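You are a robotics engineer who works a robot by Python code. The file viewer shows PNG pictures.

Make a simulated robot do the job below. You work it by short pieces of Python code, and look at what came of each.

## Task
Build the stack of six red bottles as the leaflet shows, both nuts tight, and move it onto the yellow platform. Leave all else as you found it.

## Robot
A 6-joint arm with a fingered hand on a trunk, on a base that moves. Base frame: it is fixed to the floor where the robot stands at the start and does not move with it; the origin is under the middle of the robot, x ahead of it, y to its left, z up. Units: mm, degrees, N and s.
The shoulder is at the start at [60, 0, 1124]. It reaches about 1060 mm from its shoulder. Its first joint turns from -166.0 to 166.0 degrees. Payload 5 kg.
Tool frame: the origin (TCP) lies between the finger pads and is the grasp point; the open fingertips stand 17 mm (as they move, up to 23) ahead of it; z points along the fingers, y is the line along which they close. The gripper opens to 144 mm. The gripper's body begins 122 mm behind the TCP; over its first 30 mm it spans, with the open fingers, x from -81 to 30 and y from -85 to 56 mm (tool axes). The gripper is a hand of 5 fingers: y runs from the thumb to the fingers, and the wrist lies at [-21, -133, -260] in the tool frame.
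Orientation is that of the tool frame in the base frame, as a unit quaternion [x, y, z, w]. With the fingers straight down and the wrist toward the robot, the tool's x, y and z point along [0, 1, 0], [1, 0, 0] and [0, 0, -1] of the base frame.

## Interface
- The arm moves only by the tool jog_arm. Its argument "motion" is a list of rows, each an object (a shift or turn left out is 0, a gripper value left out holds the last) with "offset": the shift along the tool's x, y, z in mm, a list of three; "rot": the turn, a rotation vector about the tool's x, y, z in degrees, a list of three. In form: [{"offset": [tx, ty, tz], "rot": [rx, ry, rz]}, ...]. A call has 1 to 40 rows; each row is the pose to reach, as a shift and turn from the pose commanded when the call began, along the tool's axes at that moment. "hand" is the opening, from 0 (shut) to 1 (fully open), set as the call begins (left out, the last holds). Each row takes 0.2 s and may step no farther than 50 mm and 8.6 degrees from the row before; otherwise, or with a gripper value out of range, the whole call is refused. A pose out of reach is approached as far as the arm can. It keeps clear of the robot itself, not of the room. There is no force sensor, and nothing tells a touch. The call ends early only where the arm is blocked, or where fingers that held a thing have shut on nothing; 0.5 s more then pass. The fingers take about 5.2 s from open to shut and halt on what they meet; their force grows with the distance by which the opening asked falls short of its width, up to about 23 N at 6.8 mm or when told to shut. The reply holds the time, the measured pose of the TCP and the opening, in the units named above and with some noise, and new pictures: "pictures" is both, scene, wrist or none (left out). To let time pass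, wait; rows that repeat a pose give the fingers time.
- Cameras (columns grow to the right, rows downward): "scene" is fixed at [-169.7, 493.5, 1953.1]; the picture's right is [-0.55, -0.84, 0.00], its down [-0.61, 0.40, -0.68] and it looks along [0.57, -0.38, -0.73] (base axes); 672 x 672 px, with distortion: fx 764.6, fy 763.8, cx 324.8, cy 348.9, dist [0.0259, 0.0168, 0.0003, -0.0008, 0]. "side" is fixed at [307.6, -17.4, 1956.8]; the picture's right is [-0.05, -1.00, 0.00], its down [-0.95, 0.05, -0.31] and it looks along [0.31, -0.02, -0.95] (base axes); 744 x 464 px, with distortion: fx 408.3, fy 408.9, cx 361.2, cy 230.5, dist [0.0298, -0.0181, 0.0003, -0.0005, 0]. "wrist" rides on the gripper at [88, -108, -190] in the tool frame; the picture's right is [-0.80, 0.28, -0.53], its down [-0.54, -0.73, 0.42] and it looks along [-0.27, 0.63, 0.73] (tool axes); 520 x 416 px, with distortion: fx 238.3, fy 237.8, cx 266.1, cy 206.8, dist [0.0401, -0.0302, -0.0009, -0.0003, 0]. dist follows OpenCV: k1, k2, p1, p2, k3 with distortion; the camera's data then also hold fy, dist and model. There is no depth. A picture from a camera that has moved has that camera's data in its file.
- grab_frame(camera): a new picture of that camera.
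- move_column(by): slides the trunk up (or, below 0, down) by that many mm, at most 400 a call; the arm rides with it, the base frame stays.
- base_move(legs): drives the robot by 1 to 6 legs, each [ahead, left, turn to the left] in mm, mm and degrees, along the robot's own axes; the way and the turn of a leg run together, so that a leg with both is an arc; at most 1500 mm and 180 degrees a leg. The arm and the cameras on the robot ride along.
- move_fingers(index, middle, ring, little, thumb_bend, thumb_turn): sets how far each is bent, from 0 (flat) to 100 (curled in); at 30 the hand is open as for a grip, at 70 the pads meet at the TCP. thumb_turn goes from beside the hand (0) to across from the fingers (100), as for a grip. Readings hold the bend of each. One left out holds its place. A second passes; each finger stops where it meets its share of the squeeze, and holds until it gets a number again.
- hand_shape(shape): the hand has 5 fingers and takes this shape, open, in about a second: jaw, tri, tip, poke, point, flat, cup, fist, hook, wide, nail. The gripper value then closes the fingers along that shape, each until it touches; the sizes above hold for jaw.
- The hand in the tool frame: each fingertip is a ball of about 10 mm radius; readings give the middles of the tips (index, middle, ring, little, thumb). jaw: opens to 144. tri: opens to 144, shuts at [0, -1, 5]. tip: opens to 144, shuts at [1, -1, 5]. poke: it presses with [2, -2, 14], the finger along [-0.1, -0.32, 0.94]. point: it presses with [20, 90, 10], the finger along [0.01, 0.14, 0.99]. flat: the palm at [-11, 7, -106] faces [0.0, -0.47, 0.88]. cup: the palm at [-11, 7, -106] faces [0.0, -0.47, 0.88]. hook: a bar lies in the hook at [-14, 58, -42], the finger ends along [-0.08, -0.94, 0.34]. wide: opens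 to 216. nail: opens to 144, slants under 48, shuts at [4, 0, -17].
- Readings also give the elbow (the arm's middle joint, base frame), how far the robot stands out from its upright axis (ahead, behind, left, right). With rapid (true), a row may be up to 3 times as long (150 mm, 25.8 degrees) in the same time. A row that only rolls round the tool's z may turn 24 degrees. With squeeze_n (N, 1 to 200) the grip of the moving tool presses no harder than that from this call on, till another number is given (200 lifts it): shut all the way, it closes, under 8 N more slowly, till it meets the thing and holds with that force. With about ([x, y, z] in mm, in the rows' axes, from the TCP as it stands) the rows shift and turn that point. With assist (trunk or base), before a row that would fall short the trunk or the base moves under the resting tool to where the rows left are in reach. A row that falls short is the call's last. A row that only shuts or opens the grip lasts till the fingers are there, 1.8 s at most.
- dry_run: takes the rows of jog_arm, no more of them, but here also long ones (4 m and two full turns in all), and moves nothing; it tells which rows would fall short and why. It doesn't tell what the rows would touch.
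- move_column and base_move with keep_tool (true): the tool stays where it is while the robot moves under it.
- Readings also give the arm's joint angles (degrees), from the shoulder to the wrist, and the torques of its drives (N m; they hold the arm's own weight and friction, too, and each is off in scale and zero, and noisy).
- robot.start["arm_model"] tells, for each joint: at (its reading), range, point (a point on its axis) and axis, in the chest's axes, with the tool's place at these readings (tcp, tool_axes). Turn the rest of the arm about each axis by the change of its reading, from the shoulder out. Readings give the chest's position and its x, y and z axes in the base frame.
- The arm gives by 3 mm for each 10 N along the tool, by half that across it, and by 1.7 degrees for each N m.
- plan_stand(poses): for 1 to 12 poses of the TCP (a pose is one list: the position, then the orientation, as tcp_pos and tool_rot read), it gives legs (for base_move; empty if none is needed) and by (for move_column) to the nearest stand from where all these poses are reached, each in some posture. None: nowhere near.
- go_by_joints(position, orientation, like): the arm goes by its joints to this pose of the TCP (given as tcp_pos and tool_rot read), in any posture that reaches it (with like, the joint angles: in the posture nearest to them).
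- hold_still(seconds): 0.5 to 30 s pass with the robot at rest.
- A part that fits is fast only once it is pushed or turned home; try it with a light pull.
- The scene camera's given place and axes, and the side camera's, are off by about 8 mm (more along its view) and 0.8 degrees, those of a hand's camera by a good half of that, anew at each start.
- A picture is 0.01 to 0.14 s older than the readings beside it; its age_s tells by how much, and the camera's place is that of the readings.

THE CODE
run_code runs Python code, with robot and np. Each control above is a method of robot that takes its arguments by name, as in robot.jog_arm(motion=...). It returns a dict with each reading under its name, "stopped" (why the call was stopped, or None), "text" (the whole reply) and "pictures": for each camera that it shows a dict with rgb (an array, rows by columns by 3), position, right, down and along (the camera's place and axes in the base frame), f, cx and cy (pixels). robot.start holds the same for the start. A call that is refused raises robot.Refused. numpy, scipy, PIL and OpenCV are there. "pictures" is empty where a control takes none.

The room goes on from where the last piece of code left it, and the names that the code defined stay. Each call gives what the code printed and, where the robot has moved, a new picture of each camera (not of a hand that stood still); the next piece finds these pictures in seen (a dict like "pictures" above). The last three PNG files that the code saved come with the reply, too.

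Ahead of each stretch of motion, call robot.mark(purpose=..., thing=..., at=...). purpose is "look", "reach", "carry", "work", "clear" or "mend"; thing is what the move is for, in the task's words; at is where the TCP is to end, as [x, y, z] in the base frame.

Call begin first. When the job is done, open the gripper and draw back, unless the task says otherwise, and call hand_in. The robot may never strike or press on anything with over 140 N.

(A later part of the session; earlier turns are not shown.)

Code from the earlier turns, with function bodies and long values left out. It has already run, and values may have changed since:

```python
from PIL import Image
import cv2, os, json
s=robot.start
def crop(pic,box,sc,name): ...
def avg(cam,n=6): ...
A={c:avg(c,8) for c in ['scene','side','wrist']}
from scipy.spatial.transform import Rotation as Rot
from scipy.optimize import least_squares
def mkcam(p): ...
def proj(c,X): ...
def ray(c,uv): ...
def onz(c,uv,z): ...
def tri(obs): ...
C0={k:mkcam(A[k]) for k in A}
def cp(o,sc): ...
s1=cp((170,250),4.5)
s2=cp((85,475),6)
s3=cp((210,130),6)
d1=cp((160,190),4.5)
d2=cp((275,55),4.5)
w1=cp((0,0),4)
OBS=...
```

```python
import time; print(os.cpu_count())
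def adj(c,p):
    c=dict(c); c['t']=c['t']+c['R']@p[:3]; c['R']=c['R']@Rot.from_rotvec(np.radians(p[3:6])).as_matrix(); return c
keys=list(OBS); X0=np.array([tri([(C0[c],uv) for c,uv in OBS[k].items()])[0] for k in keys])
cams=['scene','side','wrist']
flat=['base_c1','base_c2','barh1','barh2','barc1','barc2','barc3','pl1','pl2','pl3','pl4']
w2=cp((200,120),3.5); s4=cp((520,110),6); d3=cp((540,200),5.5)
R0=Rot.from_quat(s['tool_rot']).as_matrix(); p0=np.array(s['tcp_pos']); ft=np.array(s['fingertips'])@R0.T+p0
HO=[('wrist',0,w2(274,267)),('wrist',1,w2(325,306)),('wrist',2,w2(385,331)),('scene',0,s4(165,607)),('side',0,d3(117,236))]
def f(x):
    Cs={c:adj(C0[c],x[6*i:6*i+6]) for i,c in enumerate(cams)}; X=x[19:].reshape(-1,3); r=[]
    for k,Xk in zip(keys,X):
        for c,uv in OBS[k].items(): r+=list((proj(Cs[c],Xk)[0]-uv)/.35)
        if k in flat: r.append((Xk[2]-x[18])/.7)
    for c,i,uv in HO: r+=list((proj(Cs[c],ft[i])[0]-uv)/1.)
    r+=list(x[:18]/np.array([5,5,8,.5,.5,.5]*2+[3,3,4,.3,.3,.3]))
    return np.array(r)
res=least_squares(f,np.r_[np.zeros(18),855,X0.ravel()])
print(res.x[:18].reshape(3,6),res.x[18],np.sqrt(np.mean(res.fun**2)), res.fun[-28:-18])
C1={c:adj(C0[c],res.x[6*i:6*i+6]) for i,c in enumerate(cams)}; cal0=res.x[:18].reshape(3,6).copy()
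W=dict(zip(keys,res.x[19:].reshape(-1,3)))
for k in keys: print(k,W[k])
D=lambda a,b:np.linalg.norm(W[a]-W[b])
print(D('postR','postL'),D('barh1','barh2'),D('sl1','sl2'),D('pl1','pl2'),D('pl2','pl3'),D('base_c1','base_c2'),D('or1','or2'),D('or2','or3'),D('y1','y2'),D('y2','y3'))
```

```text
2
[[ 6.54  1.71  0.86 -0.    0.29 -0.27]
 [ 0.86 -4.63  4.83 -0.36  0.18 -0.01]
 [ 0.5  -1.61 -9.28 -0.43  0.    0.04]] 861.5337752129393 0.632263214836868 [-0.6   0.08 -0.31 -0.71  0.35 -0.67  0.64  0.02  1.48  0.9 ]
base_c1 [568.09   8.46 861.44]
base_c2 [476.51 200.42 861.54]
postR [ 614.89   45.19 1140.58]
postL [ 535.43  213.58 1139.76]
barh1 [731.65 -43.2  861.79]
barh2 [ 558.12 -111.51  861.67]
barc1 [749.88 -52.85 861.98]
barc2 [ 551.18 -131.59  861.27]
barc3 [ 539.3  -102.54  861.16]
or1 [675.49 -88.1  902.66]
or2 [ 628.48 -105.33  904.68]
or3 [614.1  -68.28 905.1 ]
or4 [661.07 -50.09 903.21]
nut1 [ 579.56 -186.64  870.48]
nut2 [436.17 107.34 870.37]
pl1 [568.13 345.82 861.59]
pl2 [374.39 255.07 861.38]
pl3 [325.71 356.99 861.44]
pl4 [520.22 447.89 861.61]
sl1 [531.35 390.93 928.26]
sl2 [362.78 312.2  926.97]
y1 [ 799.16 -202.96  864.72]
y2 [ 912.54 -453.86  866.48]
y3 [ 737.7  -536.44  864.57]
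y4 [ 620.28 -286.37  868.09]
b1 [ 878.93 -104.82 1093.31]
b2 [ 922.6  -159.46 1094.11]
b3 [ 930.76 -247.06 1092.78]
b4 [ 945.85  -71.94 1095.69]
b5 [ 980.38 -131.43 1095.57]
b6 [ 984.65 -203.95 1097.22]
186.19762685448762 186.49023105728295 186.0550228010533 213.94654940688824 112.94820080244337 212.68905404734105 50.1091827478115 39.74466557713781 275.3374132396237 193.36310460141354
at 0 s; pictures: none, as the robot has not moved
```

```python
AM=s['arm_model']; JI=[0,1,3,4,5,6]
def fk(q,chest=np.array([0,0,1124.2]),Rc=np.eye(3),full=False):
    R=np.eye(3); t=np.zeros(3); pts=[]
    for i in JI:
        a=np.array(AM['axis'][i]); a/=np.linalg.norm(a); p=np.array(AM['point'][i])
        pts.append(Rc@(R@p+t)+chest)
        Ri=Rot.from_rotvec(a*np.radians(q[i]-AM['at'][i])).as_matrix()
        t=t+R@(p-Ri@p); R=R@Ri
    T=np.array(AM['tool_axes']).T
    out=(Rc@(R@np.array(AM['tcp'])+t)+chest, Rc@R@T)
    return out+(np.array(pts),) if full else out
lo=np.array([AM['range'][i][0] for i in JI]); hi=np.array([AM['range'][i][1] for i in JI])
def ik(p,R,q0,chest,Rc):
    def f(x):
        q=np.zeros(7); q[JI]=x; P_,R_=fk(q,chest,Rc)
        return np.r_[P_-p,200*Rot.from_matrix(R_@R.T).as_rotvec()]
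    r=least_squares(f,np.clip(np.array(q0,float)[JI],lo+.1,hi-.1),bounds=(lo,hi)); q=np.zeros(7); q[JI]=r.x
    return q,np.linalg.norm(r.fun)
Rd=np.array([[0,1,0],[1,0,0],[0,0,-1.]])
Rz=lambda a:Rot.from_euler('z',a,degrees=True).as_matrix()
down=lambda yaw:Rz(yaw)@Rd
TH=25.3; nv=Rz(TH)@[1,0,0]; uv_=Rz(TH)@[0,-1,0]
for k in keys: print(k,np.round([W[k]@uv_,W[k]@nv]),end='; ')
print()
for px in [(577,195),(153,424),(459,35)]: 
    X=onz(C1['side'],px,858)[0]; print('table corner',X,X@uv_,X@nv)
for (u,n,h) in [(200,20,10),(250,20,15),(280,20,25)]:
    b=u*uv_+n*nv; Rc=Rz(h); ch=b+[0,0,1174]; print('stand',b,h)
    for k,dz in [('b6',50),('b4',50),('b5',50),('sl1',0),('sl2',0),('postL',100),('postR',100)]:
        q,e=ik(W[k]+[0,0,dz],down(TH),[0,20,0,80,0,50,-90],ch,Rc); print(' ',k,q,round(e,1))
    for c in ['scene','side']:
        cc=dict(C1[c]); cc['t']=Rc@cc['t']+b; cc['R']=Rc@cc['R']
        print(c,{k:tuple(proj(cc,W[k])[0].round().astype(int).tolist()) for k in ['pl3','pl4','postL','postR','b6','y3']})
```

```text
base_c1 [235. 517.]; base_c2 [ 22. 516.]; postR [222. 575.]; postL [ 36. 575.]; barh1 [352. 643.]; barh2 [339. 457.]; barc1 [368. 655.]; barc2 [355. 442.]; barc3 [323. 444.]; or1 [368. 573.]; or2 [364. 523.]; or3 [324. 526.]; or4 [328. 576.]; nut1 [416. 444.]; nut2 [ 89. 440.]; pl1 [-70. 661.]; pl2 [-71. 447.]; pl3 [-184.  447.]; pl4 [-183.  662.]; sl1 [-126.  647.]; sl2 [-127.  461.]; y1 [525. 636.]; y2 [800. 631.]; y3 [800. 438.]; y4 [524. 438.]; b1 [470. 750.]; b2 [538. 766.]; b3 [621. 736.]; b4 [469. 824.]; b5 [538. 830.]; b6 [605. 803.]; 
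table corner [ 742.77 -668.46  858.  ] 921.7688123686751 385.85445409677226
table corner [202.08 488.14 858.  ] -354.95998540780084 391.31133820900664
table corner [1329.5 -399.5  858. ] 929.3567692270626 1031.25085934554
stand [ 103.55 -172.27    0.  ] 10
  b6 [ 19.53  55.77   0.    30.45   1.42  75.35 -60.5 ] 0.0
  b4 [  8.92  40.78   0.    56.2    3.17  58.55 -47.74] 0.0
  b5 [ 13.79  50.58   0.    39.76   1.56  68.08 -53.66] 0.0
  sl1 [-51.54  32.56   0.   102.47 -65.37  28.61  78.69] 0.0
  sl2 [-67.32  16.83   0.   128.26 -80.95  34.61 106.39] 0.0
  postL [-38.67  -8.6    0.   108.19 -33.53  55.2   17.46] 0.0
  postR [-10.78 -13.72   0.   112.85  -9.53  51.31 -19.95] 0.0
scene {'pl3': (131, 669), 'pl4': (42, 574), 'postL': (164, 404), 'postR': (261, 330), 'b6': (318, 184), 'y3': (514, 307)}
side {'pl3': (159, 376), 'pl4': (146, 294), 'postL': (194, 278), 'postR': (284, 250), 'b6': (417, 120), 'y3': (520, 259)}
stand [ 124.92 -217.47    0.  ] 15
  b6 [ 21.54  46.62   0.    46.29   4.28  66.37 -57.26] 0.0
  b4 [ 10.37  36.83   0.    62.57   2.57  54.51 -43.05] 0.0
  b5 [ 15.56  44.25   0.    50.51   2.66  61.72 -49.75] 0.0
  sl1 [-50.26  35.96   0.    96.64 -62.82  32.79  76.38] 0.0
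  sl2 [-66.01  20.97   0.   121.81 -76.56  37.93 102.8 ] 0.0
  postL [-39.41  -5.54   0.   105.17 -38.02  57.58  23.86] 0.0
  postR [-12.85 -14.02   0.   113.11 -15.62  51.23  -9.88] 0.0
scene {'pl3': (109, 658), 'pl4': (33, 556), 'postL': (156, 398), 'postR': (260, 331), 'b6': (337, 187), 'y3': (531, 322)}
side {'pl3': (153, 363), 'pl4': (147, 281), 'postL': (192, 271), 'postR': (284, 250), 'b6': (429, 130), 'y3': (522, 278)}
stand [ 137.74 -244.6     0.  ] 25
  b6 [ 30.17  43.73   0.    51.15   4.91  63.55 -55.73] 0.0
  b4 [ 18.77  35.33   0.    64.96   2.08  52.97 -40.83] 0.0
  b5 [ 24.09  42.01   0.    54.21   2.77  59.48 -47.91] 0.0
  sl1 [-41.8   37.56   0.    93.88 -61.81  34.67  75.33] 0.0
  sl2 [-57.48  22.84   0.   118.85 -74.83  39.42 101.22] 0.0
  postL [-31.78  -4.05   0.   103.65 -39.77  58.72  26.3 ] 0.0
  postR [ -5.94 -13.91   0.   113.02 -18.35  51.44  -5.55] 0.0
scene {'pl3': (111, 597), 'pl4': (60, 494), 'postL': (182, 358), 'postR': (293, 309), 'b6': (399, 181), 'y3': (581, 339)}
side {'pl3': (171, 329), 'pl4': (178, 249), 'postL': (225, 247), 'postR': (316, 242), 'b6': (478, 146), 'y3': (548, 310)}
at 0 s; pictures: none, as the robot has not moved
```

```python
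for px in [(620,132),(590,90),(475,260),(210,405)]:
    X=onz(C1['side'],px,0)[0]; print('floor thing',X@uv_,X@nv)
for px in [(297,212),(158,282)]:
    X=onz(C1['side'],px,858)[0]; print('leaflet',X@uv_,X@nv)
X,_=tri([(C1['side'],(252,121)),(C1['scene'],(125,245))]); print('leaflet top',X@uv_,X@nv,X[2])
VIEWS=[dict(tag='start',r={k:v for k,v in s.items() if k!='pictures'},pics=A)]
def snap(tag,r,cams=('scene','side','wrist'),n=4):
    v=dict(tag=tag,r={k:v for k,v in r.items() if k!='pictures'},pics={c:avg(c,n) for c in cams}); VIEWS.append(v); return v
b=290*uv_+25*nv; h=23.
v=Rz(-h/2)@b/np.sinc(h/360)
print(v)
robot.mark(purpose='reach',thing='first red bottle',at=[879,-105,1090])
r=robot.base_move(legs=[[float(v[0]),float(v[1]),h]]); print(r['text'])
r=robot.hand_shape(shape='tri'); print(r['text'])
V=snap('stand',r)
for c,p in V['pics'].items(): print(c,p['position'],p['along'])
```

```text
floor thing 1955.2049293366983 659.1485373658882
floor thing 1979.805474011123 950.3958645349283
floor thing 875.5135419435663 430.8571426525462
floor thing -508.62670729952805 435.37497483452876
leaflet 186.13911794524165 721.4187183511967
leaflet -228.32319985738516 716.1315464059697
leaflet top 183.3755594933996 870.1998484735409 1116.9612061867333
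[  94.08 -277.53    0.  ]
time_s: 2.3
tcp_pos: [741.0, -497.2, 1138.8]
tool_rot: [0.55, 0.835, 0.0, -0.002]
finger_gap: 143.7
shape: jaw
bend: [30.0, 30.0, 30.0, 30.0, 30.0, 97.0]
fingertips: [[8.5, 80.2, 5.0], [-15.9, 81.8, 6.5], [-39.4, 82.8, -0.4], [-61.6, 80.2, -25.7], [-0.8, -82.2, 2.5]]
joint angles: [62.0, 15.9, 0.0, 87.0, 15.8, 74.4, -95.7]
joint torques: [-2.48, -25.79, 0.99, -15.28, 3.31, 0.44, -0.12]
elbow: [306.1, -310.1, 1451.9]
trunk travel left (down, up): [-533.0, 57.0]
robot x, y, heading: [146.8, -254.3, 23.2]
stands out: [556.0, 319.0, 319.0, 548.0]
chest position: [147.2, -251.3, 1123.7]
chest axes: [[0.9188, 0.3947, -0.0005], [-0.3947, 0.9188, 0.001], [0.0009, -0.0008, 1.0]]
time_s: 3.2
tcp_pos: [740.7, -497.3, 1139.3]
tool_rot: [0.55, 0.835, -0.001, 0.0]
finger_gap: 142.0
shape: tri
bend: [31.0, 30.0, 92.0, 93.0, 31.0, 97.0]
fingertips: [[12.0, 81.0, 4.9], [-13.3, 82.2, 6.2], [-36.7, -10.9, -71.8], [-52.5, -12.1, -81.1], [-0.8, -82.2, 2.5]]
joint angles: [62.0, 15.8, 0.0, 87.1, 15.8, 74.2, -95.6]
joint torques: [-3.05, -25.35, 0.89, -14.71, 3.18, 0.34, -0.15]
elbow: [307.5, -310.9, 1458.2]
trunk travel left (down, up): [-533.0, 57.0]
robot x, y, heading: [146.8, -254.3, 23.2]
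stands out: [556.0, 319.0, 319.0, 548.0]
chest position: [147.1, -251.3, 1123.7]
chest axes: [[0.9189, 0.3944, -0.0004], [-0.3944, 0.9189, 0.0009], [0.0007, -0.0007, 1.0]]
scene [-169.7  493.5 1953.1] [ 0.57 -0.38 -0.73]
side [ 307.6  -17.4 1956.8] [ 0.31 -0.02 -0.95]
wrist [ 606.7 -459.  1327.5] [ 0.68  0.   -0.73]
at 3 s; pictures: scene, wrist, side
```

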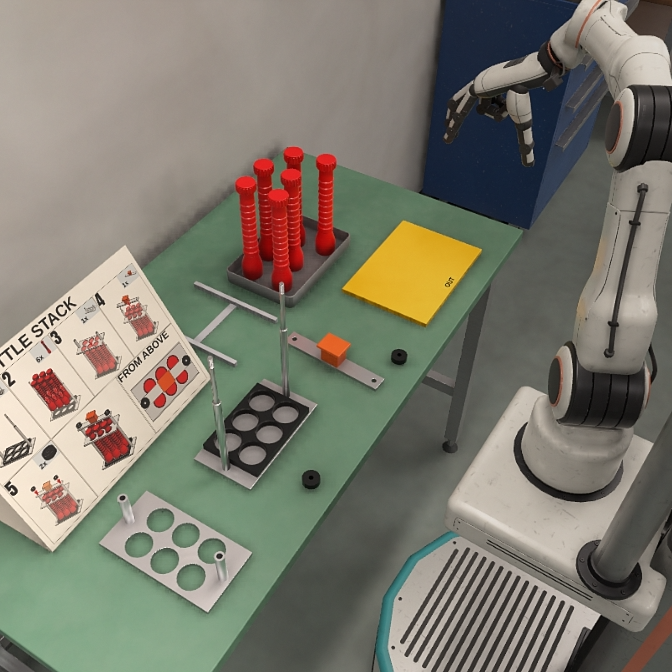

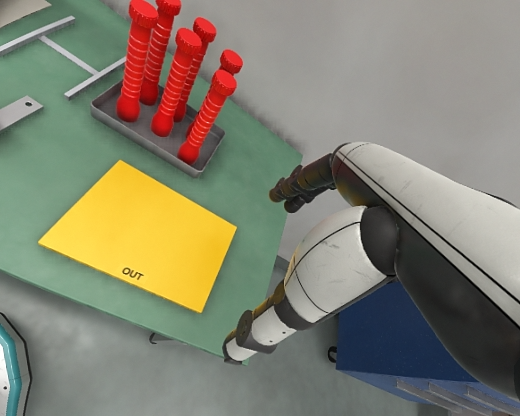

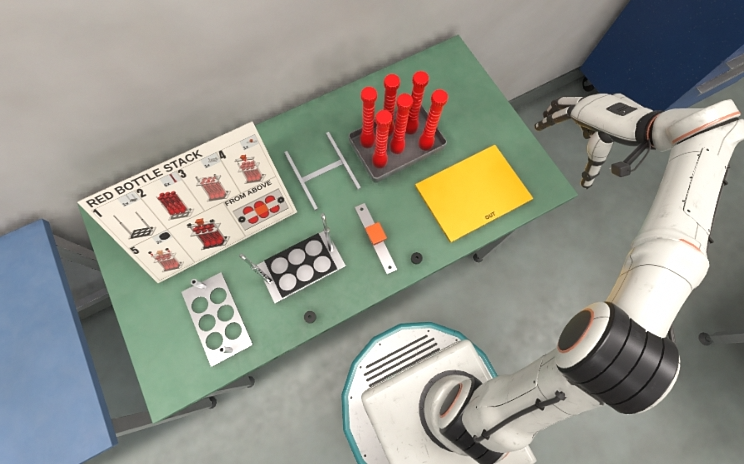

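```python
def pose(r): return np.array(r['tcp_pos'],float),Rot.from_quat(r['tool_rot']).as_matrix()
def fkr(r): return fk(r['joint angles'],np.array(r['chest position']),np.array(r['chest axes']).T)
def show(pic,box,sc,name,pts=(),cam=None,rad=1,gamma=1.):
    im=Image.fromarray(pic['rgb'] if isinstance(pic,dict) else pic).crop(box)
    im=np.array(im.resize((int(im.width*sc),int(im.height*sc)),Image.BICUBIC))
    if gamma!=1: im=(255*(im/255.)**gamma).astype(np.uint8)
    cols=[(0,255,255),(255,0,255),(0,0,255),(255,255,0),(0,255,0)]
    for j,X in enumerate(pts):
        uv=proj(cam,X) if cam is not None else np.atleast_2d(X)
        for u,v in uv:
            if abs(u)<3000 and abs(v)<3000: cv2.circle(im,(int(((u+.5-box[0])*sc-.5)*16),int(((v+.5-box[1])*sc-.5)*16)),int(rad*16),cols[j%5],-1,cv2.LINE_AA,4)
    if name: Image.fromarray(im).save(name)
    return im
for v in VIEWS:
    p,R=pose(v['r']); c=mkcam(v['pics']['wrist']); print(R.T@(c['t']-p),(R.T@c['R']).T.ravel()*100); pf,Rf=fkr(v['r']); print(pf-p,np.degrees(Rot.from_matrix(Rf@R.T).as_rotvec()))
p,R=pose(V['r']); ft=np.array(V['r']['fingertips'])@R.T+p
show(V['pics']['scene'],(430,20,590,180),6,'a.png',[ft,p],C1['scene'],3,.7)
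show(V['pics']['side'],(525,80,675,200),7,'b.png',[ft,p],C1['side'],3,.7)
show(V['pics']['wrist'],(0,0,320,330),3.5,'c.png',[ft,np.array(list(W.values()))],adj(mkcam(V['pics']['wrist']),cal0[2]),3)
```

```text
[  88.53 -109.2  -188.15] [-79.55  28.4  -53.53 -54.29 -72.65  42.13 -26.93  62.57  73.21]
[-0.8   3.2   1.33] [-0.09 -0.03 -0.01]
[  87.89 -108.31 -188.12] [-79.66  28.5  -53.31 -54.26 -72.58  42.29 -26.63  62.62  73.28]
[-2.33  2.43  0.52] [ 0.07 -0.02 -0.1 ]
at 3 s; pictures: a.png, b.png, c.png
```

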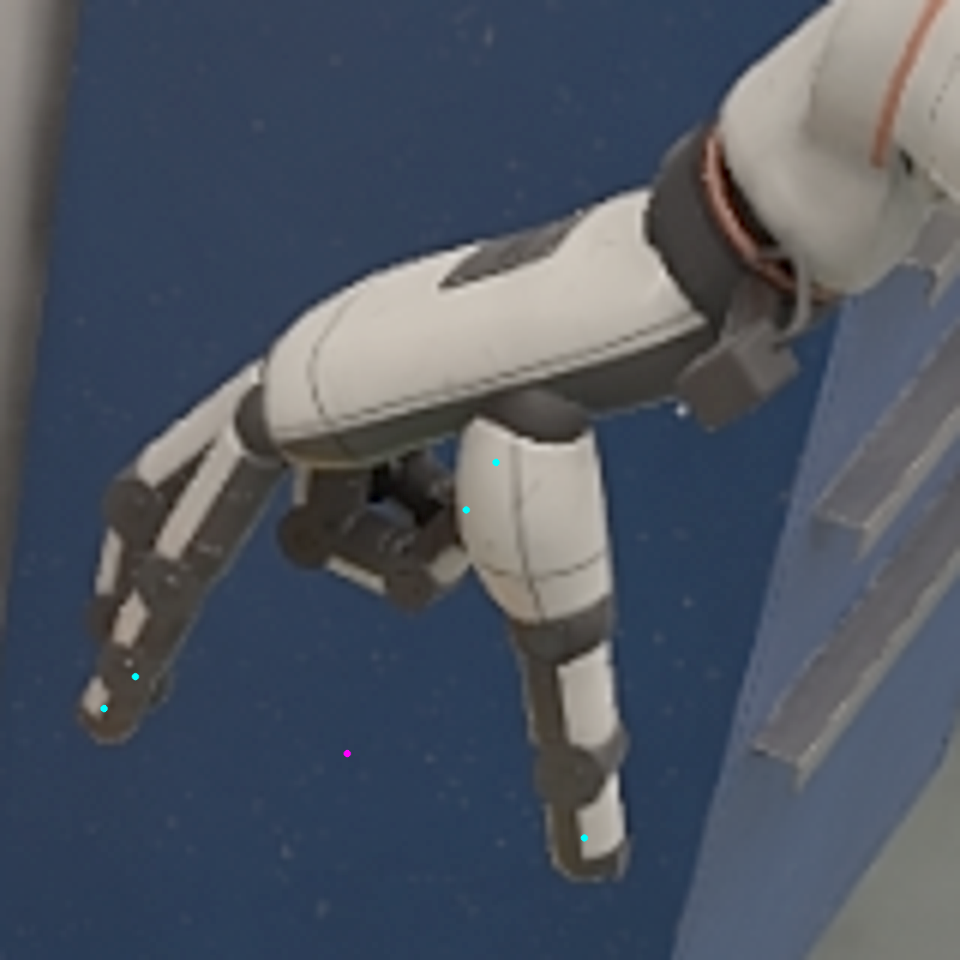

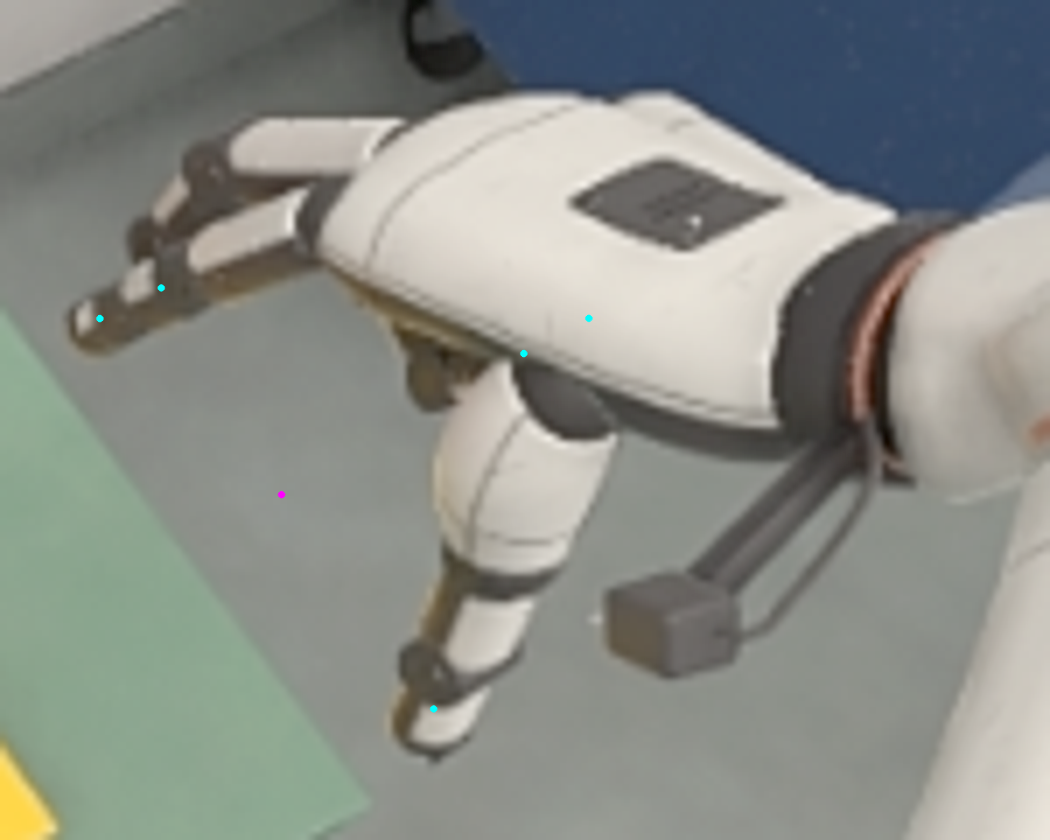

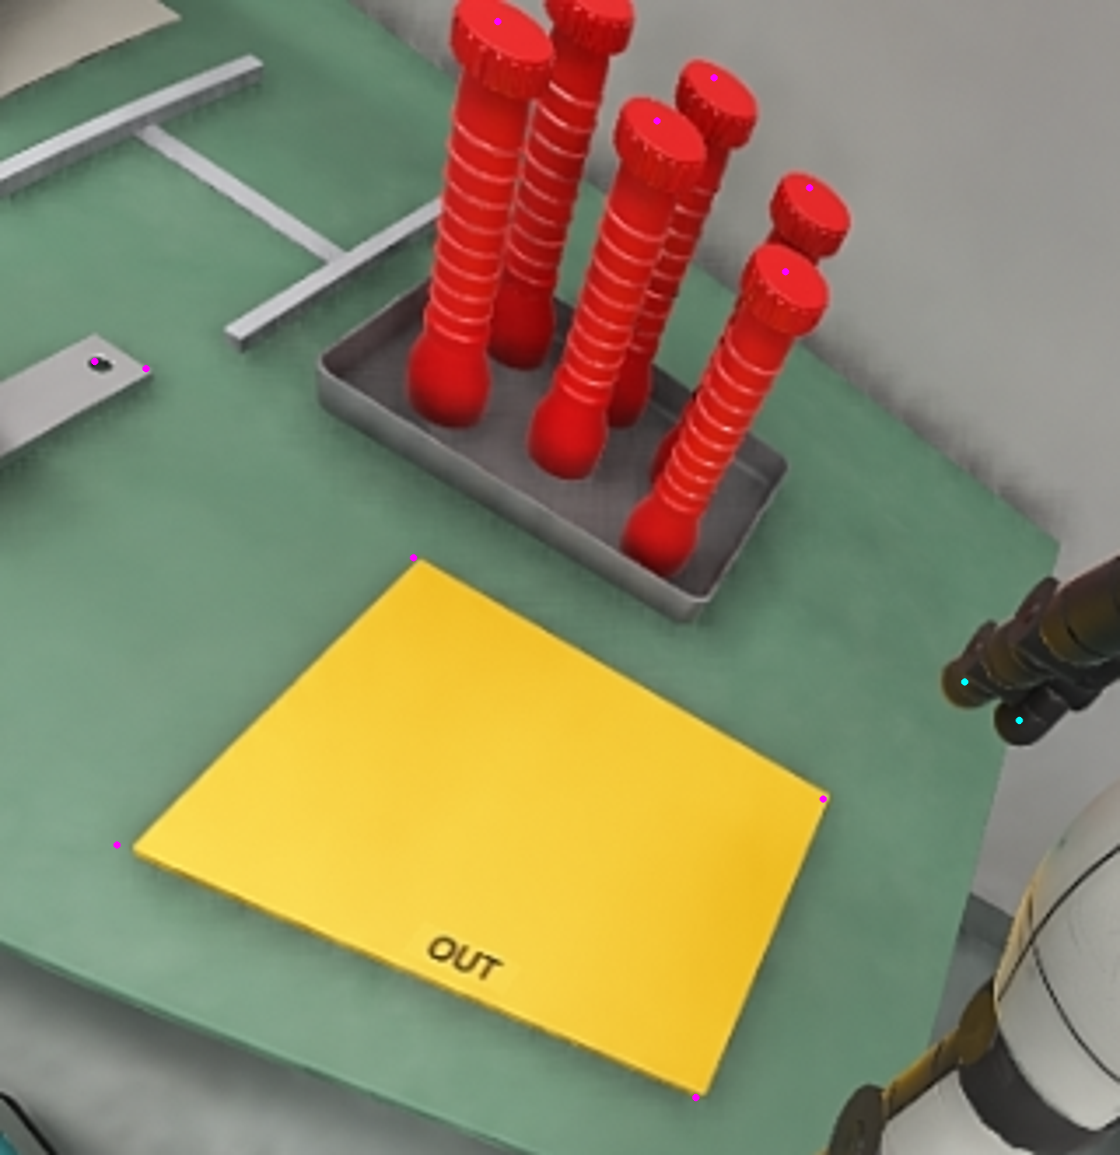

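```python
lib=r'''
from scipy.ndimage import map_coordinates, gaussian_filter1d, spline_filter
class Tr(dict):
    log=None
    def __getitem__(s,k):
        if s.log is not None: s.log.add(k)
        return dict.__getitem__(s,k)
def setp(k,v,sig,mean=None):
    PR[k]=float(v); PRI[k]=(float(v if mean is None else mean),float(sig))
def set6(n,v,sig):
    for i in range(6): setp(f'{n}.{i}',v[i],sig[i])
def g6(n): return np.array([PR[f'{n}.{i}'] for i in range(6)])
def rv(v):
    return cv2.Rodrigues(np.radians(np.array(v,float)))[0]
def camof(vi,c):
    v=VIEWS[vi]
    if 'c0' not in v['pics'][c]: v['pics'][c]['c0']=mkcam(v['pics'][c])
    cc=dict(v['pics'][c]['c0'])
    p=g6('cam_'+c)
    if c=='wrist':
        if f'v{vi}.0' not in PR: set6(f'v{vi}',np.zeros(6),VSIG)
        p=p+g6(f'v{vi}')
    cc['t']=cc['t']+cc['R']@p[:3]; cc['R']=cc['R']@rv(p[3:]); return cc
# objects: OBJ[name]=dict(kind, zref)
def opose(n):
    p=g6(n); o=OBJ[n]; z=sum(PR[k] for k in o['zref'])
    return np.array([p[0],p[1],p[2]+z]), rv([p[3],p[4],0])@rv([0,0,p[5]])
def addobj(n,kind,x,y,z=0,yaw=0,zref=(),free=False,tilt=(0,0)):
    OBJ[n]=dict(kind=kind,zref=zref); rs=0 if kind in('bottle','nut') else 10
    set6(n,[x,y,z,tilt[0],tilt[1],yaw],[20,20,20 if free else 0,5 if free else 0,5 if free else 0,rs])
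def line(a,b,n,m=.08):
    a=np.array(a,float); b=np.array(b,float); t=np.linspace(m,1-m,n)[:,None]; return a+(b-a)*t, np.tile((b-a)/np.linalg.norm(b-a),(n,1))
def circ(x,y,z,r,n):
    a=np.arange(n)*2*np.pi/n; N=np.c_[np.cos(a),np.sin(a),0*a]; return np.array([x,y,z])+r*N, np.c_[-np.sin(a),np.cos(a),0*a], N
def rect(E,tag,c,L,Wd,z0,z1,step=8,topall=False,bottom=True):
    cs=[(L/2,-Wd/2),(L/2,Wd/2),(-L/2,Wd/2),(-L/2,-Wd/2)]; ns=[(1,0),(0,1),(-1,0),(0,-1)]
    for i in range(4):
        a,b=cs[i],cs[(i+1)%4]; n=step[i%2]; face=(c[0]-a[0])*ns[i][0]+(c[1]-a[1])*ns[i][1]>0
        X,T=line([*a,z1],[*b,z1],n); E.append((tag,X,T,np.full(n,(not face) or topall)))
        if bottom:
            X,T=line([*a,z0],[*b,z0],n); E.append((tag+'_b',X,T,np.full(n,face)))
def sil(E,tag,c,x,y,z,r,dr=0):
    z=np.array(z,float); r=r+0*z; dr=dr+0*z; rho=np.hypot(c[0]-x,c[1]-y); pc=np.arctan2(c[1]-y,c[0]-x)
    q=(r-dr*(z-c[2]))/rho; ok=abs(q)<.97; a=np.arccos(np.clip(q,-.99,.99))
    for sg in (1,-1):
        ph=pc+sg*a; X=np.c_[x+r*np.cos(ph),y+r*np.sin(ph),z]; N=np.c_[np.cos(ph),np.sin(ph),-dr]; T=np.cross(c-X,N); T/=np.linalg.norm(T,axis=1)[:,None]
        E.append((tag,X,T,ok))
def arc(E,tag,c,x,y,z,r,n,side,m=.15,inner=False):
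    X,T,N=circ(x,y,z,r,n); d=c-X; f=(N*d).sum(1)/np.linalg.norm(d[:,:2],axis=1)
    E.append((tag,X,-T if inner else T,(f>m) if side=='near' else (f<-m) if side=='far' else np.ones(n,bool)))
BZ=np.array([6,14,22,30,38,46,54,62.])
def model(kind,c):
    E=[]; S=[]; p=PR
    if kind=='bottle':
        H=p['bH']; rc=p['brc']; rn=p['brn']
        arc(E,'r_top',c,0,0,H,p['brt'],36,'far'); sil(E,'r_cap',c,0,0,H-np.array([5,8,11.]),rc)
        sil(E,'r_neck',c,0,0,np.linspace(75,205,20),rn)
        rr=np.array([p[f'br{i}'] for i in range(8)]); sil(E,'r_body',c,0,0,(BZ[1:]+BZ[:-1])/2,(rr[1:]+rr[:-1])/2,np.diff(rr)/8)
        arc(E,'r_bot',c,0,0,1,p['brb'],28,'near',.4)
        S=[('c',0,0,18,H-17,H),('c',0,0,14.5,0,H-1),('c',0,0,19.5,3,40)]
    if kind=='yellow':
        rect(E,'yel',c,p['yL'],p['yW'],0,p['yH'],(16,22),topall=True,bottom=False)
    if kind=='base':
        rect(E,'bs',c,p['bsL'],p['bsW'],0,p['bsT'],(14,24))
        rect(E,'bk',c,p['bkL'],p['bkW'],p['bsT'],p['bkH'],(14,20))
        for i in (-1,0,1):
            for j in (-.5,.5):
                arc(E,'pk_t',c,i*p['pitch'],j*p['pitch'],p['bkH'],p['pkr'],24,'near',.35,True); arc(E,'pk_b',c,i*p['pitch'],j*p['pitch'],p['bsT'],p['pkr'],24,'far',.35,True)
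        S=[('b',p['bkL']/2,p['bkW']/2,3,3.1)]
        for sg in (-1,1):
            x=sg*p['span']/2; sil(E,'post1',c,x,0,np.linspace(20,180,20),p['pr1']); sil(E,'post2',c,x,0,np.linspace(200,272,14),p['pr2']); arc(E,'post_t',c,x,0,p['pH'],p['prt'],12,'far',.6)
            S+=[('c',x,0,6.5,0,192),('c',x,0,4,0,p['pH'])]
    if kind=='plate':
        rect(E,'pl',c,p['plL'],p['plW'],0,p['plT'],(16,28))
        for i in (-1,0,1):
            for j in (-.5,.5):
                arc(E,'ph_t',c,i*p['pitch'],j*p['pitch'],p['plT'],p['phr'],28,'near',.2,True); arc(E,'ph_b',c,i*p['pitch'],j*p['pitch'],0,p['phr'],28,'far',.2,True)
        for sg in (-1,1):
            x=sg*p['span']/2; sil(E,'slv',c,x,0,np.linspace(10,62,10),p['slr']); arc(E,'slv_t',c,x,0,p['slH'],p['slr'],16,'far'); arc(E,'slv_h',c,x,0,p['slH'],p['slh'],14,'all',inner=True)
            S+=[('c',x,0,8,0,p['slH'])]
    if kind=='bar':
        rect(E,'bar',c,p['baL'],p['baW'],0,p['baT'],(6,28)); rect(E,'or',c,p['orL'],p['orW'],0,p['orH'],(8,10),topall=True,bottom=False)
        rect(E,'os',c,p['osL'],p['osW'],p['baT'],p['orH']-8,(6,8))
        for sg in (-1,1): arc(E,'bar_h',c,sg*p['span']/2,0,p['baT'],p['bah'],14,'near',.3,inner=True)
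        S=[('b',p['orL']/2,p['orW']/2,p['orH']-4,p['orH']),('b',p['osL']/2,p['osW']/2,3,p['orH']-1)]
    if kind=='nut':
        arc(E,'nut_t',c,0,0,p['nH'],p['nr'],28,'far'); arc(E,'nut_b',c,0,0,0,p['nr'],28,'near'); sil(E,'nut_s',c,0,0,[4,8],p['nr'])
        S=[('c',0,0,p['nr'],0,p['nH'])]
    if kind=='H':
        for sg in (-1,1):
            E2=[]; o=np.array([0,sg*p['HS']/2,0]); rect(E2,'H',c-o,p['HL'],p['HW'],0,p['HH'],(2,22)); E+=[(t,X+o,T,k) for t,X,T,k in E2]
    return E,S
def blocked(S,c,X,grow=0.):
    d=c-X; out=np.zeros(len(X),bool); L=np.linalg.norm(d,axis=1)
    with np.errstate(all='ignore'):
      for s_ in S:
        z0,z1=s_[-2]-grow,s_[-1]+grow; ta=(z0-X[:,2])/d[:,2]; tb=(z1-X[:,2])/d[:,2]; t0=np.minimum(ta,tb); t1=np.maximum(ta,tb)
        if s_[0]=='c':
            o=X[:,:2]-s_[1:3]; a=(d[:,:2]**2).sum(1); b=(o*d[:,:2]).sum(1); cc=(o*o).sum(1)-(s_[3]+grow)**2; D=b*b-a*cc; sq=np.sqrt(np.maximum(D,0))
            t0=np.maximum(t0,(-b-sq)/a); t1=np.where(D>0,np.minimum(t1,(-b+sq)/a),-1)
        else:
            for k in (0,1):
                ta=(-s_[1+k]-grow-X[:,k])/d[:,k]; tb=(s_[1+k]+grow-X[:,k])/d[:,k]; t0=np.maximum(t0,np.minimum(ta,tb)); t1=np.minimum(t1,np.maximum(ta,tb))
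        out|=(t1>np.maximum(t0,0))&(t0<1)
    return out
def handcaps(r):
    f=np.array(r['fingertips']); caps=[]
    for i,k in enumerate([(12,45,-88),(-13,50,-92),(-37,45,-88),(-58,35,-88)]):
        k=np.array(k,float); d=f[i]-k; L=np.linalg.norm(d); h=np.sqrt(max((50 if i!=1 else 55)**2-L*L/4,0)); n=np.cross(d/L,[1,0,0]); m=k+d/2+n*h*.85
        caps+=[(k,m,14),(m,f[i],12)]
    b=np.array([5,-45,-115.]); m=b+(f[4]-b)*.45+[0,-6,0]
    caps+=[(b,m,25),(m,f[4],14.5),((0,30,-105),(0,-60,-165),28),((-45,25,-105),(-40,-60,-165),32),((-21,-70,-180),(-21,-133,-260),48)]
    return [(np.array(a,float),np.array(b,float),r_) for a,b,r_ in caps]
def capblock(caps,c,X,grow):
    out=np.zeros(len(X),bool); d=c-X; L2=(d*d).sum(1)
    for a,b,r_ in caps:
        for t in np.linspace(0,1,int(np.linalg.norm(b-a)/(r_*.5))+2):
            q=a+(b-a)*t; u=np.clip(((q-X)*d).sum(1)/L2,0,1); out|=np.linalg.norm(X+d*u[:,None]-q,axis=1)<r_+grow
    return out
def wedges(vi,c,n):
    cam=camof(vi,c); t,R=opose(n); E,S=model(OBJ[n]['kind'],R.T@(cam['t']-t)); return cam,t,R,E,S
SKIP={'bs_b','pl_b','bar_b','ph_b','os','H_b'}
def measure(vi,c,n,rng=2.5):
    v=VIEWS[vi]; pic=v['pics'][c]; cam,t,R,E,S=wedges(vi,c,n)
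    tags=np.concatenate([[e[0]]*len(e[1]) for e in E]); Xl=np.vstack([e[1] for e in E]); T=np.vstack([e[2] for e in E])@R.T; ok=np.concatenate([e[3] for e in E]); X=Xl@R.T+t
    ok&=~np.isin(tags,list(SKIP)); dep=(X-cam['t'])@cam['R'][:,2]; dist=np.linalg.norm(X-cam['t'],axis=1); ok&=dep>.55*dist
    if not ok.any(): return None
    mmpx=np.median(dep[ok])/cam['K'][0,0]
    ok&=~blocked(S,R.T@(cam['t']-t),Xl,-1.5)
    for m in v['objs']:
        if m!=n:
            _,t2,R2,_,S2=wedges(vi,c,m); c2=R2.T@(cam['t']-t2); X2=(X-t2)@R2
            ok&=~blocked(S2,c2,X2,min(1.5*mmpx,2.))
            kd=OBJ[m]['kind']
            if kd in('plate','bar'): ok&=~blocked([('b',107,56.5 if kd=='plate' else 16,.5,2.5)],c2,X2,.3)
    p_,R_=pose(v['r']); caps=[(R_@a+p_,R_@b+p_,r_) for a,b,r_ in handcaps(v['r'])]
    if c!='wrist':
        el=np.array(v['r']['elbow']); caps+=[(R_@[-21,-133,-260]+p_,el,65),(el,np.array(v['r']['chest position']),85),(R_@[88,-108,-190]+p_,R_@[0,-80,-190]+p_,22)]
    ok&=~capblock(caps,cam['t'],X,1.5*mmpx)
    uv=proj(cam,X); tt=proj(cam,X+.05*T)-uv; tt/=np.linalg.norm(tt,axis=1)[:,None]+1e-12; nn=np.c_[-tt[:,1],tt[:,0]]
    h,w=pic['rgb'].shape[:2]; ok&=(uv[:,0]>4)&(uv[:,0]<w-5)&(uv[:,1]>4)&(uv[:,1]<h-5)
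    idx=np.where(ok)[0]
    if len(idx)<3: return None
    if 'sp' not in pic: pic['sp']=[spline_filter(pic['rgb'][...,k].astype(np.float32),output=np.float32) for k in range(3)]
    ss=np.arange(-rng-2.5,rng+2.51,.125); prof=0
    for o in (-.6,0,.6):
        Q=uv[idx,None,:]+nn[idx,None,:]*ss[None,:,None]+tt[idx,None,:]*o
        prof=prof+np.stack([map_coordinates(pic['sp'][k],[Q[...,1],Q[...,0]],order=3,prefilter=False,mode='nearest') for k in range(3)],-1)/3
    g=gaussian_filter1d(prof,4,axis=1,order=1)*8; out=[]
    for j,i in enumerate(idx):
        tg=tags[i]; G=g[j]; Y=G@[.3,.59,.11]
        if tg[:2]=='r_': sc=-(G[:,0]*.35-G[:,1])
        elif tg in('yel','or','os_b'): sc=-(G[:,0]*.7+G[:,1]*.3) if tg!='os_b' else G[:,1]
        elif tg[:3] in('nut','bk','bk_','pk_'): sc=Y
        elif tg in('slv_h','bar_h'): sc=-Y
        elif tg[:4]=='post' or tg[:3]=='slv': sc=np.linalg.norm(G,axis=1)/1.7
        else: sc=np.linalg.norm(G,axis=1)/1.7
        m=abs(ss)<=rng; k=np.argmax(np.where(m,sc*np.exp(-.5*(ss/(rng*1.2))**2),-1e9))
        while 0<k<len(ss)-1 and max(sc[k-1],sc[k+1])>sc[k]: k+=1 if sc[k+1]>sc[k-1] else -1
        if abs(ss[k])>rng or sc[k]<7: continue
        if tg[:2]=='r_':
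            a,b=prof[j,max(k-14,0)],prof[j,min(k+18,len(ss)-1)]
            if not(a[0]>1.7*a[1] and b[0]<1.45*b[1]): continue
        d=ss[k]+.125*.5*(sc[k-1]-sc[k+1])/(sc[k-1]-2*sc[k]+sc[k+1]-1e-9)
        out.append((i,*(uv[i]+nn[i]*d),*nn[i],WT.get(tg,1.)*min(1,sc[k]/20)))
    if len(out)<3: return None
    out=np.array(out); ii=out[:,0].astype(int)
    return dict(vi=vi,c=c,n=n,i=ii,uv=out[:,1:3],nn=out[:,3:5],w=out[:,5],tags=tags[ii])
WT={'post1':.5,'post2':.6,'post_t':.7,'slv':.6,'r_bot':.6,'bar_h':.4}
def bres(b):
    if 'fn' in b: return b['fn']()
    cam,t,R,E,S=wedges(b['vi'],b['c'],b['n']); X=np.vstack([e[1] for e in E])[b['i']]@R.T+t
    return ((proj(cam,X)-b['uv'])*b['nn']).sum(1)+PR['bias_'+OBJ[b['n']]['kind']]
def solve(B,free=None,it=3,sig=.4,cs=.35,cov=False):
    deps=[]
    for b in B:
        PR.log=set(); bres(b); deps.append([k for k in PR.log if PRI[k][1]>0 and (free is None or free(k))]); PR.log=None
    names=sorted(set(sum(deps,[]))); ix={k:i for i,k in enumerate(names)}
    for _ in range(it):
        Hh=np.diag([1/PRI[k][1]**2 for k in names]); gg=np.array([(PR[k]-PRI[k][0])/PRI[k][1]**2 for k in names])
        for b,dp in zip(B,deps):
            if not dp: continue
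            r0=bres(b); J=np.zeros((len(r0),len(dp)))
            for j,k in enumerate(dp):
                o=PR[k]; PR[k]=o+1e-3; J[:,j]=(bres(b)-r0)/1e-3; PR[k]=o
            w=(b['w']/sig)**2/(1+(r0/(cs*b.get('cs',1)))**2); I=[ix[k] for k in dp]
            Hh[np.ix_(I,I)]+=J.T@(J*w[:,None]); gg[I]+=J.T@(w*r0)
        dx=-np.linalg.solve(Hh,gg)
        for k in names: PR[k]=PR[k]+dx[ix[k]]
    return dict(zip(names,np.sqrt(np.diag(np.linalg.inv(Hh)))))
def meas(lst,rng):
    B=[]
    for vi,c,ns in lst:
        for n in (ns or VIEWS[vi]['objs']):
            b=measure(vi,c,n,rng)
            if b: B.append(b)
    return B
def overlay(vi,c,box,sc,name,B=None,ns=None,gamma=1.,rad=1.2):
    U=[];M=[]
    for n in (ns or VIEWS[vi]['objs']):
        cam,t,R,E,S=wedges(vi,c,n); X=np.vstack([e[1][e[3]] for e in E if e[0] not in SKIP])@R.T+t
        X=X[(X-cam['t'])@cam['R'][:,2]>.55*np.linalg.norm(X-cam['t'],axis=1)]
        if len(X): U.append(proj(cam,X))
    for b in B or []:
        if b.get('vi')==vi and b.get('c')==c and 'uv' in b: M.append(b['uv'])
    return show(VIEWS[vi]['pics'][c],box,sc,name,[np.vstack(U)]+([np.vstack(M)] if M else []),None,rad,gamma)
'''
open('lib.py','w').write(lib); exec(lib)
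PR=Tr(); PRI={}; OBJ={}; VSIG=[.4,.4,.4,.06,.06,.06]
for i,c in enumerate(cams):
    set6('cam_'+c,np.zeros(6),[5,5,9,.5,.5,.5] if c!='wrist' else [3,3,5,.3,.3,.3])
    for j in range(6): PR[f'cam_{c}.{j}']=cal0[i,j]
for k,(v,sg) in dict(zt=(858,20),trayT=(2,1),bH=(232,10),brc=(18,3),brt=(17.5,3),brn=(14,3),brb=(17,3),yL=(275,10),yW=(194,10),yH=(6,4),bsL=(213,5),bsW=(113,5),bsT=(3,1),bkL=(166,8),bkW=(110,8),bkH=(13,5),pitch=(50,4),pkr=(22.5,3),span=(186.2,3),pr1=(6.5,2),pr2=(4,1),prt=(3,.3),pH=(282,5),plL=(214,5),plW=(113,5),plT=(3,.5),phr=(21.5,3),slr=(7.5,2),slH=(69,5),slh=(4.5,1),baL=(213,5),baW=(31,4),baT=(3,1),orL=(50,4),orW=(40,4),orH=(45,5),osL=(40,4),osW=(28,4),bah=(4.5,1),nH=(13,4),nr=(16,3),HS=(140,20),HL=(205,20),HW=(10,4),HH=(8,4)).items(): setp(k,v,sg)
for i,v in enumerate([19,20,20.5,20.5,19.5,18,16,14.5]): setp(f'br{i}',v,1.5)
for k in ['bottle','yellow','base','plate','bar','nut','H']: setp('bias_'+k,0,.15)
ang=lambda d:np.degrees(np.arctan2(d[1],d[0]))
for i in range(1,7): addobj(f'b{i}','bottle',*W[f'b{i}'][:2],zref=('zt','trayT'))
m=(W['postR']+W['postL'])/2; addobj('base','base',m[0],m[1],0,ang(W['postR']-W['postL']),('zt',))
m=(W['sl1']+W['sl2'])/2; addobj('plate','plate',m[0],m[1],0,ang(W['sl1']-W['sl2']),('zt',))
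m=(W['barh1']+W['barh2'])/2; addobj('bar','bar',m[0],m[1],0,ang(W['barh1']-W['barh2']),('zt',))
m=sum(W[f'y{i}'] for i in range(1,5))/4; addobj('yellow','yellow',m[0],m[1],0,ang(W['y2']-W['y1']),('zt',))
for n in ['nut1','nut2']: addobj(n,'nut',*W[n][:2],zref=('zt',))
hh=onz(C1['side'],[d2(49,436),d2(184,692),d2(237,349),d2(377,599)],866); print(hh,np.linalg.norm(hh[0]-hh[1]),np.linalg.norm(hh[0]-hh[2]))
m=hh.mean(0); addobj('H','H',m[0],m[1],0,ang(hh[0]-hh[1]),('zt',)); setp('HL',np.linalg.norm(hh[0]-hh[1]),10); setp('HS',np.linalg.norm(hh[0]-hh[2]),10)
for v in VIEWS: v['objs']=list(OBJ)
LST=[(0,'scene',None),(0,'side',None),(0,'wrist',None),(1,'wrist',None)]
t0=time.time()
for rng,cs in [(4,1.5),(2.5,.7),(1.5,.35)]:
    B=meas(LST,rng); sd=solve(B,it=2,cs=cs); rr=np.concatenate([bres(b) for b in B]); print(len(rr),np.median(abs(rr)),time.time()-t0)
def rep(sd,f=lambda k:True): print('; '.join(f'{k} {PR[k]:.2f}±{sd[k]:.2f}' for k in sd if f(k)))
rep(sd)
overlay(0,'scene',(90,270,420,620),3.5,'a.png',B); overlay(1,'wrist',(0,0,260,230),4.5,'b.png',B); overlay(0,'side',(170,60,460,380),3.5,'c.png',B);
```

```text
[[922.83 172.4  866.  ]
 [737.38  86.63 866.  ]
 [982.21  46.49 866.  ]
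 [795.07 -38.49 866.  ]] 204.33156434398535 139.21019499047722
2953 0.14310982246177584 1.8916771411895752
2846 0.09487417903635353 3.673060655593872
2824 0.0895558864686414 5.438054800033569
H.0 867.43±4.87; H.1 71.84±2.70; H.5 25.31±0.19; HH 7.35±0.54; HL 205.53±9.70; HS 139.67±0.53; HW 9.37±0.85; b1.0 886.34±1.99; b1.1 -101.47±1.80; b2.0 931.24±2.14; b2.1 -156.89±1.93; b3.0 938.89±2.25; b3.1 -244.71±2.07; b4.0 955.58±2.11; b4.1 -68.74±1.89; b5.0 990.59±2.23; b5.1 -128.86±2.00; b6.0 996.14±2.33; b6.1 -202.61±2.09; bH 236.33±1.05; baL 215.03±1.18; baT 3.28±0.47; baW 30.91±0.60; bah 4.72±0.46; bar.0 649.15±1.69; bar.1 -75.24±1.54; bar.5 21.72±0.19; base.0 579.43±1.57; base.1 133.94±1.51; base.5 -64.24±0.18; bias_H 0.02±0.14; bias_bar 0.14±0.10; bias_base -0.11±0.11; bias_bottle -0.00±0.08; bias_nut 0.02±0.11; bias_plate 0.04±0.11; bias_yellow 0.14±0.10; bkH 16.10±0.52; bkL 166.34±0.87; bkW 114.87±0.75; br0 20.34±0.60; br1 21.34±0.67; br2 21.03±0.52; br3 21.19±0.66; br4 18.27±0.60; br5 16.51±0.70; br6 15.10±0.69; br7 16.16±0.68; brb 20.92±0.56; brc 20.28±0.19; brn 14.73±0.18; brt 18.82±0.23; bsL 215.50±1.00; bsT 2.90±0.50; bsW 121.25±0.91; cam_scene.0 2.87±2.84; cam_scene.1 3.24±2.53; cam_scene.2 -3.03±4.43; cam_scene.3 -0.11±0.05; cam_scene.4 0.25±0.11; cam_scene.5 -0.52±0.12; cam_side.0 0.01±1.83; cam_side.1 -6.80±2.04; cam_side.2 5.27±3.78; cam_side.3 -0.38±0.07; cam_side.4 0.06±0.07; cam_side.5 -0.27±0.16; cam_wrist.0 -3.26±2.16; cam_wrist.1 -2.28±2.34; cam_wrist.2 -4.93±3.09; cam_wrist.3 -0.38±0.11; cam_wrist.4 0.19±0.09; cam_wrist.5 -0.09±0.13; nH 12.08±0.51; nr 15.44±0.27; nut1.0 583.43±1.82; nut1.1 -185.16±1.67; nut2.0 437.86±1.65; nut2.1 110.06±1.54; orH 45.52±0.43; orL 51.11±0.59; orW 40.93±0.45; osL 37.05±0.91; osW 27.49±0.95; pH 284.64±1.28; phr 22.08±0.27; pitch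 51.99±0.20; pkr 24.30±0.33; plL 216.01±1.03; plT 3.06±0.42; plW 114.20±0.69; plate.0 448.40±1.76; plate.1 356.81±1.88; plate.5 25.29±0.17; pr1 6.52±0.30; pr2 3.08±0.28; prt 2.99±0.29; slH 69.46±0.56; slh 4.27±0.22; slr 4.10±0.26; span 187.64±0.69; trayT -0.09±0.68; v0.0 0.01±0.38; v0.1 -0.00±0.38; v0.2 0.27±0.37; v0.3 -0.01±0.05; v0.4 -0.00±0.05; v0.5 -0.07±0.05; v1.0 -0.07±0.38; v1.1 -0.04±0.38; v1.2 -0.30±0.37; v1.3 -0.01±0.05; v1.4 0.01±0.05; v1.5 0.06±0.05; yH 6.92±0.47; yL 278.49±1.16; yW 198.79±0.91; yellow.0 775.17±2.21; yellow.1 -369.26±2.14; yellow.5 -64.73±0.17; zt 849.46±3.73
at 3 s; pictures: a.png, b.png, c.png
```

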